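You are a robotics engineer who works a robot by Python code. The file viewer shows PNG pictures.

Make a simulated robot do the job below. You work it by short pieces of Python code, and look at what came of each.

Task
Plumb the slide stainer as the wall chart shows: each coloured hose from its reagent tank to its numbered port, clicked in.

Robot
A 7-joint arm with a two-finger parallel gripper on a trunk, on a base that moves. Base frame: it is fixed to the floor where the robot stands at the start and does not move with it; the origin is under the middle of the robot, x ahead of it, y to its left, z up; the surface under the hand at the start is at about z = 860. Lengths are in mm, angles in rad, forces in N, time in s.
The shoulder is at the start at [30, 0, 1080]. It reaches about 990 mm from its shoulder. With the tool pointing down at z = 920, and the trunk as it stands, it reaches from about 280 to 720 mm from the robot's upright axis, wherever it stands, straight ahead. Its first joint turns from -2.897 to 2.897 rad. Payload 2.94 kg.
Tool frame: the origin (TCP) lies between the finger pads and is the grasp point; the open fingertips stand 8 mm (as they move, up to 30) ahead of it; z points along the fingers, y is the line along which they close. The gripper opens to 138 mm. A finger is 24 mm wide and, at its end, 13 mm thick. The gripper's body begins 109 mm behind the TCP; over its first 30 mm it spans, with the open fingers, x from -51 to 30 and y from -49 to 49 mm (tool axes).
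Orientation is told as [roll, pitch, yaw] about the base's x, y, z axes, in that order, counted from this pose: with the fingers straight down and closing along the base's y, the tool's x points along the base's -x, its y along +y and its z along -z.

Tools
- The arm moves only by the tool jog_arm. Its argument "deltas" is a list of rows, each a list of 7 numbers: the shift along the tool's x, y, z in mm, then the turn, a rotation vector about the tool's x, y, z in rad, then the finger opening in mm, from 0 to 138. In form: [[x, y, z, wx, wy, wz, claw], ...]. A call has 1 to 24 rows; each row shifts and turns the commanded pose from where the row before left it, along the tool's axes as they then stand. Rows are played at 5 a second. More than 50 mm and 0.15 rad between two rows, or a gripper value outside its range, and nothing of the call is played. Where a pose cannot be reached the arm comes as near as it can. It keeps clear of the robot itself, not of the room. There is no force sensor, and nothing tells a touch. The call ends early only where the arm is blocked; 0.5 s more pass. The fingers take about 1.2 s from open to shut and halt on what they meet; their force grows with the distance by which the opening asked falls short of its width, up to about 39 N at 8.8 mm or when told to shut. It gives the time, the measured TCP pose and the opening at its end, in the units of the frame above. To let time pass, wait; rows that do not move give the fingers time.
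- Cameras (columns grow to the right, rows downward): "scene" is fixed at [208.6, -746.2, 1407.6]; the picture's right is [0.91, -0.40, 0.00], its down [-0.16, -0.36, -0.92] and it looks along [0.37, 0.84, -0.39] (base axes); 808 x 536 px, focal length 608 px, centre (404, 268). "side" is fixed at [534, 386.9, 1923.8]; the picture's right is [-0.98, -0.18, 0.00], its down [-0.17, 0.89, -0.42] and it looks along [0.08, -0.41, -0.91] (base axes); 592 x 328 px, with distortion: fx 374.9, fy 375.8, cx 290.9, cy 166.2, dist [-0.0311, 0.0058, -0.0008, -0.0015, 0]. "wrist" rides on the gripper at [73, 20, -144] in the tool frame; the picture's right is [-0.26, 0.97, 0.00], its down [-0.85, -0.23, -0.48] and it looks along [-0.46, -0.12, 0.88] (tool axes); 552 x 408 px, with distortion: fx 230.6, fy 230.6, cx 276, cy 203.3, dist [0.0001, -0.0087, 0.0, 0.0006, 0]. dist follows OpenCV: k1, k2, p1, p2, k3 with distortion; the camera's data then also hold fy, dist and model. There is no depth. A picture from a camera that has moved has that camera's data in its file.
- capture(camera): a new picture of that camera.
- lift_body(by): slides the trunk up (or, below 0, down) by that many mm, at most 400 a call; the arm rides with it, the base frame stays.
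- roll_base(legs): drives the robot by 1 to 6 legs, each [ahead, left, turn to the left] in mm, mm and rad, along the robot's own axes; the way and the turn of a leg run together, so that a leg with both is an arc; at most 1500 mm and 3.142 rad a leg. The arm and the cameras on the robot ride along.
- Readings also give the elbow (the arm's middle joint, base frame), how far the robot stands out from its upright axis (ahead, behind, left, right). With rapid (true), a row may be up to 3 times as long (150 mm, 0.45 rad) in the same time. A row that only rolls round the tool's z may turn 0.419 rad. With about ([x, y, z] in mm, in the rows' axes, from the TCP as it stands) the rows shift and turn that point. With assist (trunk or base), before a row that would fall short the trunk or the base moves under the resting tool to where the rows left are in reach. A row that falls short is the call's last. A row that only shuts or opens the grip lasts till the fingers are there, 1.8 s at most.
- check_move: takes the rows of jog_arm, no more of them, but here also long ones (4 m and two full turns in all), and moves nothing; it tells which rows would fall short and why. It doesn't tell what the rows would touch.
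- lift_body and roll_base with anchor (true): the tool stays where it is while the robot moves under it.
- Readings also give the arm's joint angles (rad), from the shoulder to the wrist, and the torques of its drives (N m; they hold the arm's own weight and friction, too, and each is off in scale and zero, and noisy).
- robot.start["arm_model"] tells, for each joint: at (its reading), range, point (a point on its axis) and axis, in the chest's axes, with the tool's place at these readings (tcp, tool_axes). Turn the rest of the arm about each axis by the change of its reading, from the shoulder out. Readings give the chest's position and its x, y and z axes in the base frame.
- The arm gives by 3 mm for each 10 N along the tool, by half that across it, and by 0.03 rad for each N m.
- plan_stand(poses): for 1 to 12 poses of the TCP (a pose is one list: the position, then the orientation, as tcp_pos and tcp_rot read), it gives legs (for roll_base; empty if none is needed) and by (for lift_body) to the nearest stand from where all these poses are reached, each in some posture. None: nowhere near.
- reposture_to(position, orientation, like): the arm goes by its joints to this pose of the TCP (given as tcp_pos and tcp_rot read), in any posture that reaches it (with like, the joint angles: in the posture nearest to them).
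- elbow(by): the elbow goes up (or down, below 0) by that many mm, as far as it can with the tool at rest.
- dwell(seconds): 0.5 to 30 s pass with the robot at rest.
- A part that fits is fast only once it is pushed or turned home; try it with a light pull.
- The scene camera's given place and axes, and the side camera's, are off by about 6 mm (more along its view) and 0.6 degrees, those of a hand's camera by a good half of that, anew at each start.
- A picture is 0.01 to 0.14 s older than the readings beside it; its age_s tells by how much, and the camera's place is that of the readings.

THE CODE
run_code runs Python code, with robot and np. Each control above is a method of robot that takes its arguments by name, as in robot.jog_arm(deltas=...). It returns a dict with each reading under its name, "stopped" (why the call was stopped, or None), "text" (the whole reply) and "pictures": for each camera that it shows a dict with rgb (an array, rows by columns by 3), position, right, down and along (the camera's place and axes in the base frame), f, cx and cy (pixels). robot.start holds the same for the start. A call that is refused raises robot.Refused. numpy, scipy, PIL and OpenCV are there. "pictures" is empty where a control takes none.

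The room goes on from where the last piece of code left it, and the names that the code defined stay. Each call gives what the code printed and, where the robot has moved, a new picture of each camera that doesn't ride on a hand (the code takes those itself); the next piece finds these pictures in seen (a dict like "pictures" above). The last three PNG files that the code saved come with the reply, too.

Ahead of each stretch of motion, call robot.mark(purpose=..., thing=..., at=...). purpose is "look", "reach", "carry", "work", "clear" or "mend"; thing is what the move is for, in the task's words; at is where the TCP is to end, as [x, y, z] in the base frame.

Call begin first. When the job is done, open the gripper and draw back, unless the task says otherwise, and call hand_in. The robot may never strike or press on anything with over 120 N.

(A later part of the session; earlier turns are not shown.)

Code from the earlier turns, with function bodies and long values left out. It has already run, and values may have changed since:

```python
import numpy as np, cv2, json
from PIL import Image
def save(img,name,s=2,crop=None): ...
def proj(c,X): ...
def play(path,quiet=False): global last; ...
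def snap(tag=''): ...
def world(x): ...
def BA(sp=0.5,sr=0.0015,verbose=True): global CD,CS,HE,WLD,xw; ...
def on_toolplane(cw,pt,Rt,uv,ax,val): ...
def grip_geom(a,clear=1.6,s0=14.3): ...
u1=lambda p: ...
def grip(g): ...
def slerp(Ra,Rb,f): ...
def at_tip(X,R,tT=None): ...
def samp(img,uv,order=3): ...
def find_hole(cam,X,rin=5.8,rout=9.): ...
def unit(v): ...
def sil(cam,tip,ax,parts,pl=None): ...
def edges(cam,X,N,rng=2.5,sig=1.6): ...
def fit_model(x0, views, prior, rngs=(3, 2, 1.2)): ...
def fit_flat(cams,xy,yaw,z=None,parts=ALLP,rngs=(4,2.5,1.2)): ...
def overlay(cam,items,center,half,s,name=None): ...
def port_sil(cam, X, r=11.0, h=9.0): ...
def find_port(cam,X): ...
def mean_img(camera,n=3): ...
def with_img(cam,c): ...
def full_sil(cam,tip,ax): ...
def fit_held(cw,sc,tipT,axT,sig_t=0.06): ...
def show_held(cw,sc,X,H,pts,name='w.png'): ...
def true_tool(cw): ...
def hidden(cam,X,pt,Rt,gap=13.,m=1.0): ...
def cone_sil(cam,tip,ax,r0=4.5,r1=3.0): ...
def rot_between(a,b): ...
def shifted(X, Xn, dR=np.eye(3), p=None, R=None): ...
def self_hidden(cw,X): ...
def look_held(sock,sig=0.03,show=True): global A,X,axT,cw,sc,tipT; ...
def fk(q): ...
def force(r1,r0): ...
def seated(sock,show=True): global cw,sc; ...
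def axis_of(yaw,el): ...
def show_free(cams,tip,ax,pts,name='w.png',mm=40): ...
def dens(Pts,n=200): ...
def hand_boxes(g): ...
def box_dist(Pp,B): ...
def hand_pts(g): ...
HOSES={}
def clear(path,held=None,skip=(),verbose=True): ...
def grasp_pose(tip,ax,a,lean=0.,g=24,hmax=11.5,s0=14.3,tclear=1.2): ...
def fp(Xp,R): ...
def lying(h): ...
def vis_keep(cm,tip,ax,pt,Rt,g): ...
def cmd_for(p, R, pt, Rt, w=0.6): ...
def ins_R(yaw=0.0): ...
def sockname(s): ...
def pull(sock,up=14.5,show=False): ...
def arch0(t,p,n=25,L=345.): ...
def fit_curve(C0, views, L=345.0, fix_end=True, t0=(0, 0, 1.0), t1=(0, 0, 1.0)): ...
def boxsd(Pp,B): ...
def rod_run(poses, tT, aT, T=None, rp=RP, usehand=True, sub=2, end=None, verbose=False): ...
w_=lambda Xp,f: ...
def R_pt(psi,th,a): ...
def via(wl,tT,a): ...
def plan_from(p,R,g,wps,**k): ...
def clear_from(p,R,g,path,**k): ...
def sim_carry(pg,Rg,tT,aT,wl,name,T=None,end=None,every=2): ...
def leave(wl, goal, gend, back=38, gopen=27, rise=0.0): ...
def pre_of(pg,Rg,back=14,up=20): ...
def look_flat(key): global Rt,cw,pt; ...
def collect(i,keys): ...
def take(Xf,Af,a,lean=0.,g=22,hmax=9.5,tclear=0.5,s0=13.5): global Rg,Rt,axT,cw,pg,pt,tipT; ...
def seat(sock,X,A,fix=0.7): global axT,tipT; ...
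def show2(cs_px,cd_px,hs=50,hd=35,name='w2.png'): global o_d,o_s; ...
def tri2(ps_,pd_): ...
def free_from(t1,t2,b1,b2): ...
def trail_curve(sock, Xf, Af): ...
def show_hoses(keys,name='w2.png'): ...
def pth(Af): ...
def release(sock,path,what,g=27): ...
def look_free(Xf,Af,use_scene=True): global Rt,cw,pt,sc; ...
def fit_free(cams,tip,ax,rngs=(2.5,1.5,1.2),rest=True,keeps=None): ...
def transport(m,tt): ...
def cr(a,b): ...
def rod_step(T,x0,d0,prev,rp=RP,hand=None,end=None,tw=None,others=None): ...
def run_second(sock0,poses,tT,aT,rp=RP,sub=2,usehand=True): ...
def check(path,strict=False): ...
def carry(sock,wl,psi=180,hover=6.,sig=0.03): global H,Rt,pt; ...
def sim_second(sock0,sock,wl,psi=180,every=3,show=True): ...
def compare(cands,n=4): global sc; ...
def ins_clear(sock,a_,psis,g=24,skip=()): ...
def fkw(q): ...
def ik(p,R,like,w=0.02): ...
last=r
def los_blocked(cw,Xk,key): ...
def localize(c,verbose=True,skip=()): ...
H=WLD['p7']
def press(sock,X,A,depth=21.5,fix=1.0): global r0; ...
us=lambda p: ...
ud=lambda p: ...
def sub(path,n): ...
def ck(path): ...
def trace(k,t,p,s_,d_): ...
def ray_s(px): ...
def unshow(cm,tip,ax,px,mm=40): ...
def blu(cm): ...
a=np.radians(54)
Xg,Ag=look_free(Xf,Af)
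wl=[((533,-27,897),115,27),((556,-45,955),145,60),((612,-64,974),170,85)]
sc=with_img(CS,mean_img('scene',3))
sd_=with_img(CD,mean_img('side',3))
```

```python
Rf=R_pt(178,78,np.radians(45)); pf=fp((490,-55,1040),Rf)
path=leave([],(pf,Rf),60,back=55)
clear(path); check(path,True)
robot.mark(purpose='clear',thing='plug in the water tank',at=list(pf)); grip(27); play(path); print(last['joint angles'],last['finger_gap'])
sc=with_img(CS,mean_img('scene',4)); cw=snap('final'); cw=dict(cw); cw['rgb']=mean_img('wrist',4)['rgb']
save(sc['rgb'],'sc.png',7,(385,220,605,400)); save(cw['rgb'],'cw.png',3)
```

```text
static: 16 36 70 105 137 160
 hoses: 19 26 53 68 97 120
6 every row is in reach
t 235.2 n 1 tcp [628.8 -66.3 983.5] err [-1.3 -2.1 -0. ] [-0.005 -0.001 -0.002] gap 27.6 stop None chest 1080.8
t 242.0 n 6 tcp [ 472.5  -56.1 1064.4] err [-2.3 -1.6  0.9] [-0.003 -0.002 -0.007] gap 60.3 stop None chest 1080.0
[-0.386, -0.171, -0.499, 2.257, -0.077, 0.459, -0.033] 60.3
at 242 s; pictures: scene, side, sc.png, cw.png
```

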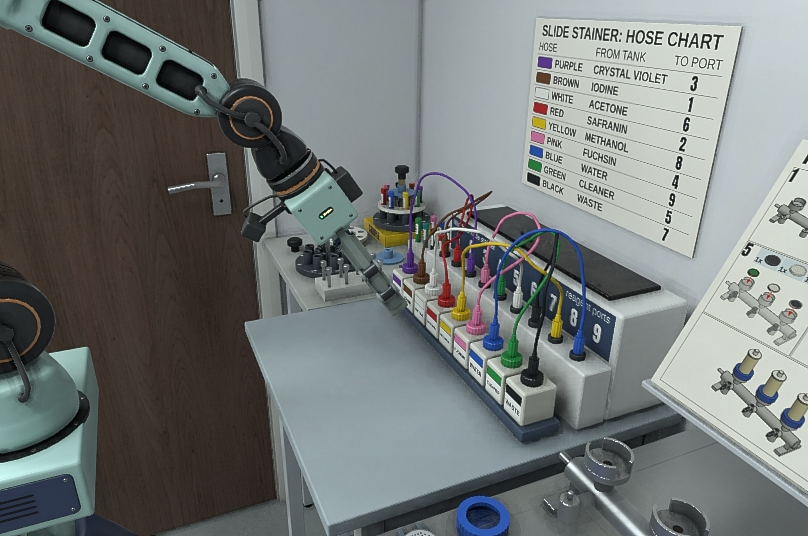

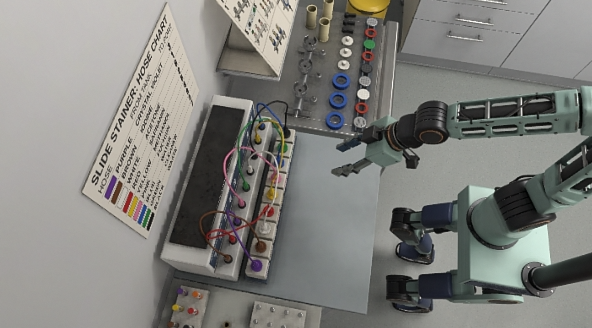

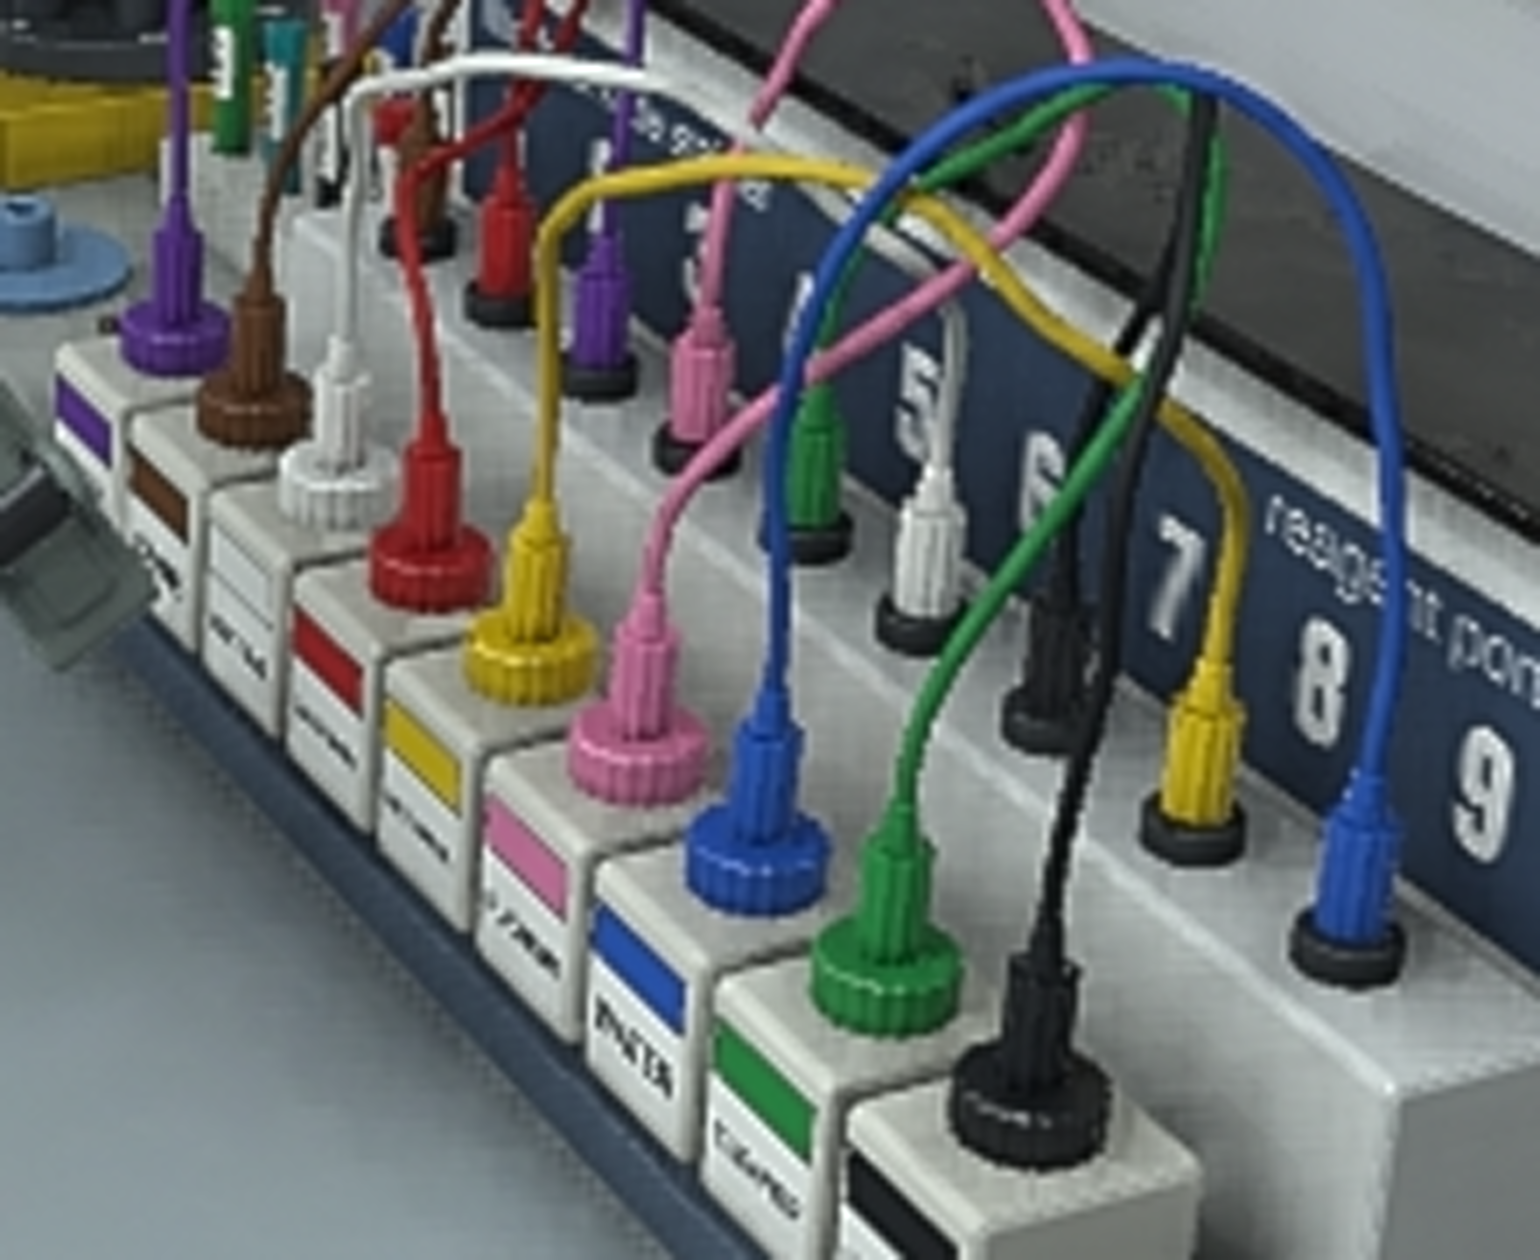

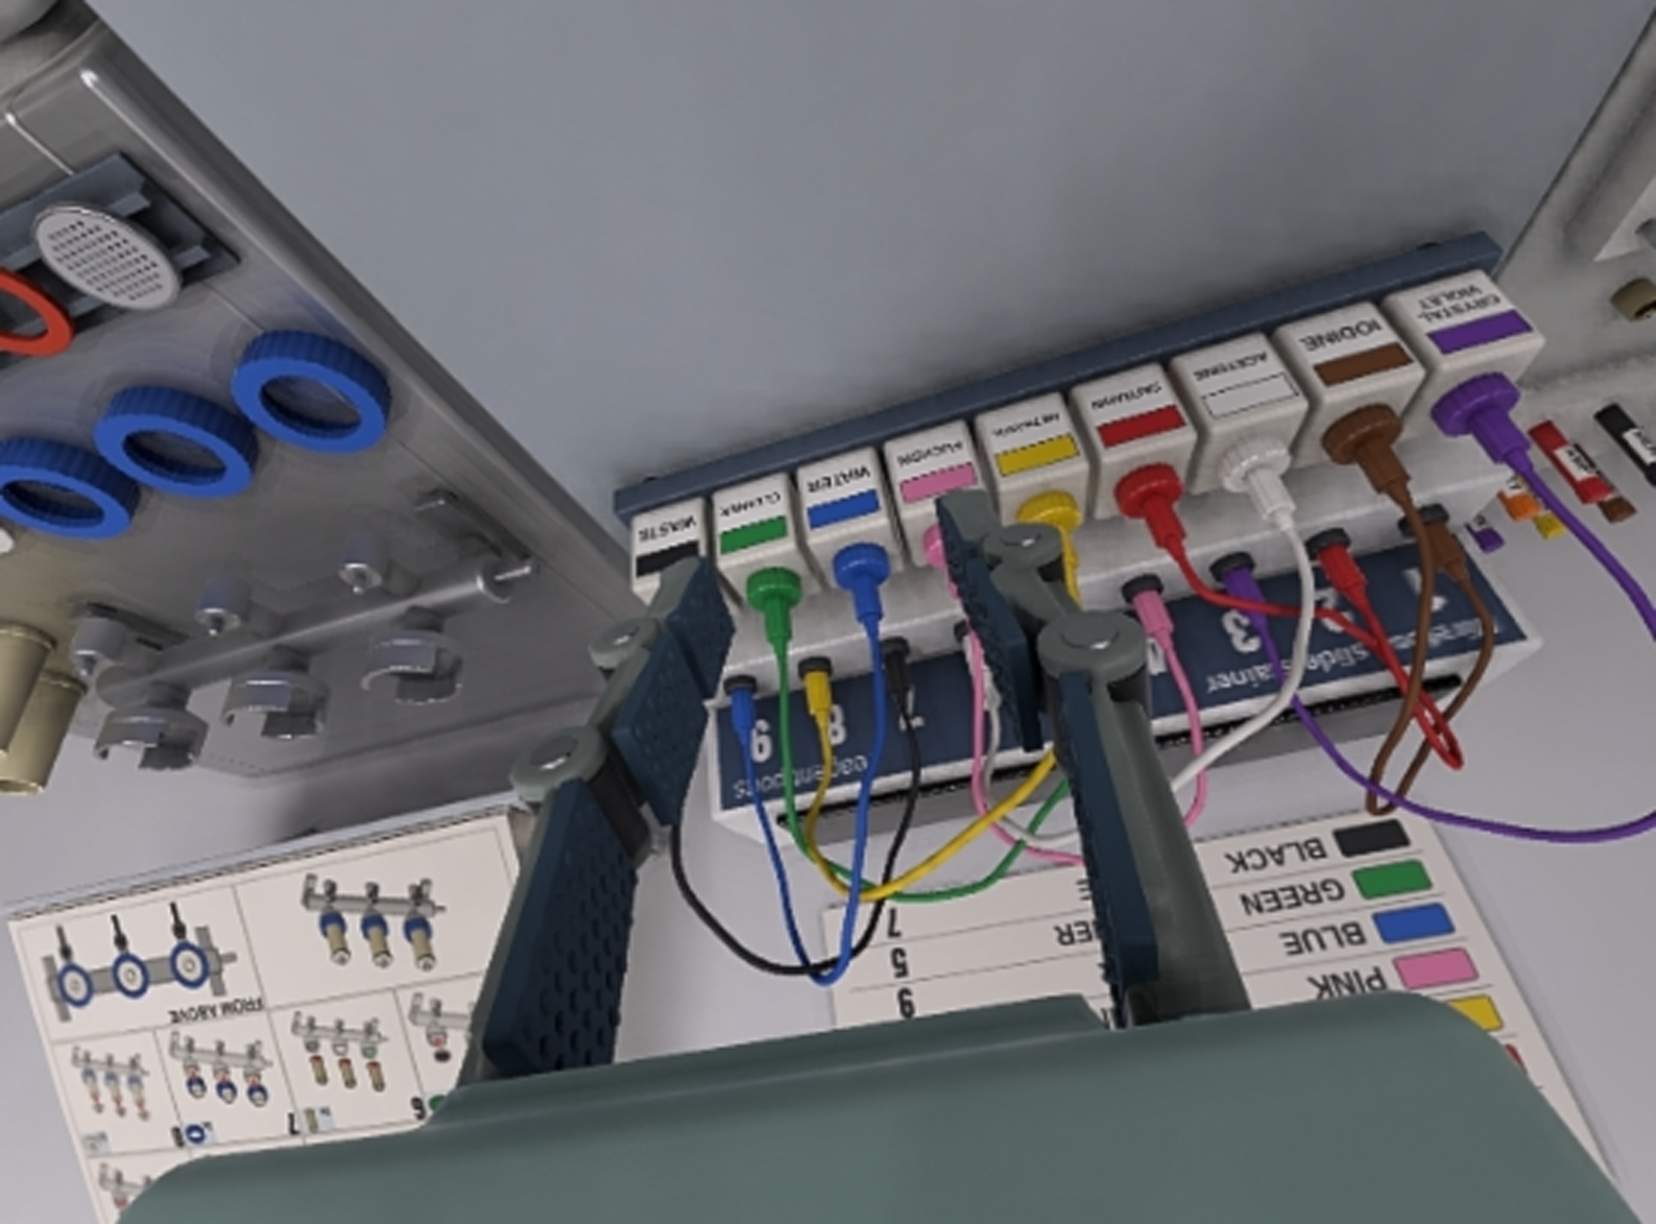

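```python
rows_=[]
for k in 'tp':
    ims=[]
    for i in range(1,10):
        Hh=WLD[k+str(i)]; dist=(Hh-sc['position'])@sc['along']; h=int(round(17*sc['f']/dist))
        im=overlay(sc,[(full_sil(sc,Hh+[0,0,-10.5],np.array([0,0,-1.]))[0][::2],(0,255,255))],proj(sc,Hh+[0,0,14])[0],(h,int(h*1.8)),12); ims.append(cv2.resize(im,(200,360),interpolation=cv2.INTER_AREA))
    rows_.append(np.hstack(ims))
Image.fromarray(np.vstack(rows_)).save('w.png')
sd_=with_img(CD,mean_img('side',3))
for nm,cm,s in (('scene',sc,1),('side',sd_,1.36)):
    i0=robot.start['pictures'][nm]['rgb'].astype(np.float32); i1=cm['rgb'].astype(np.float32); i1*=np.median(i0)/np.median(i1)
    d=np.clip(np.abs(cv2.GaussianBlur(i0-i1,(0,0),1))*4,0,255).astype(np.uint8); save(np.hstack([i0.astype(np.uint8),d]),'d_%s.png'%nm,s)
```

```text
at 242 s; pictures: w.png, d_scene.png, d_side.png
```

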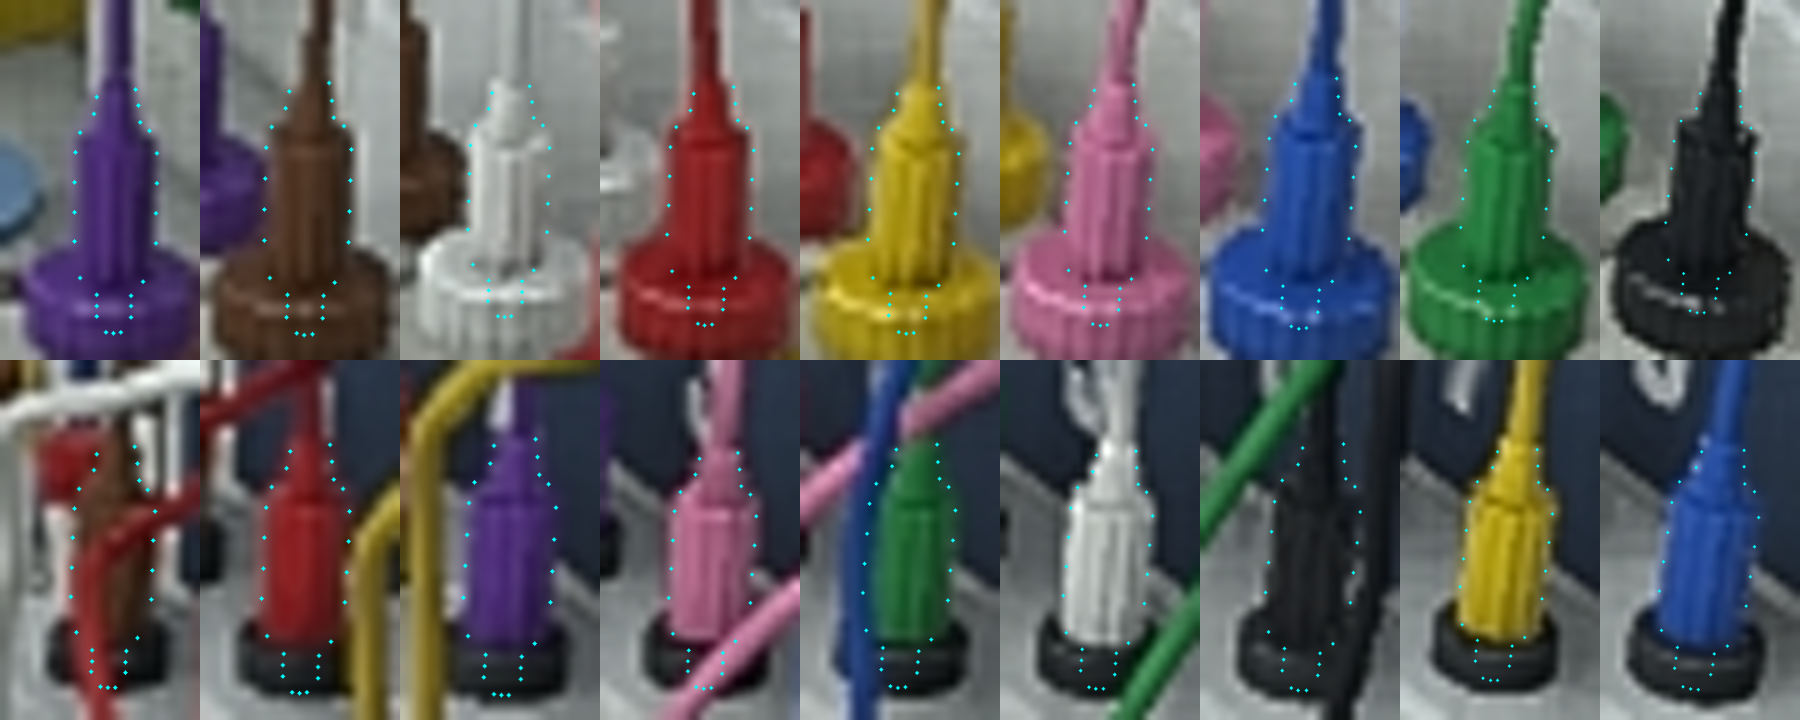

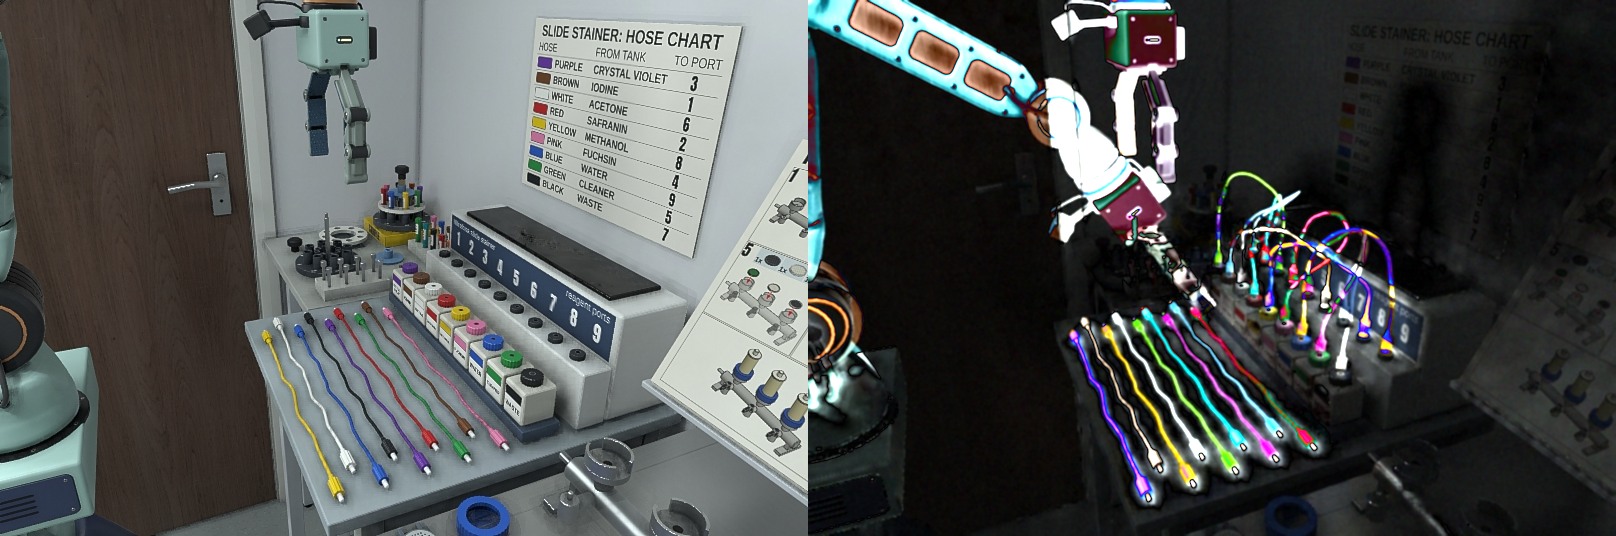

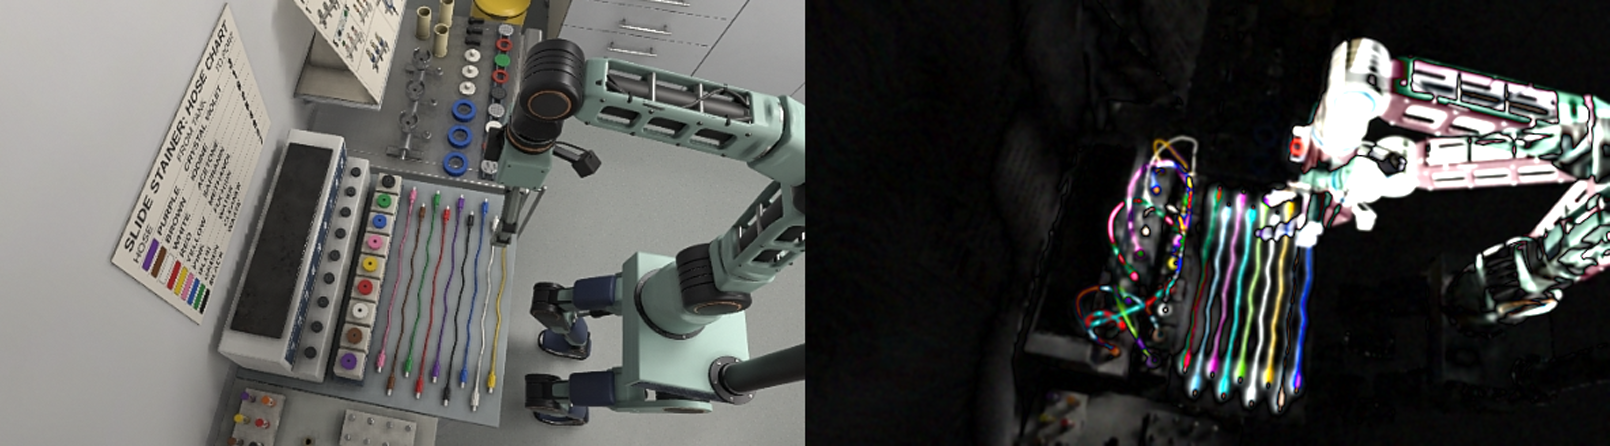

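Request:
hand_in()

```text
Handed in.
```

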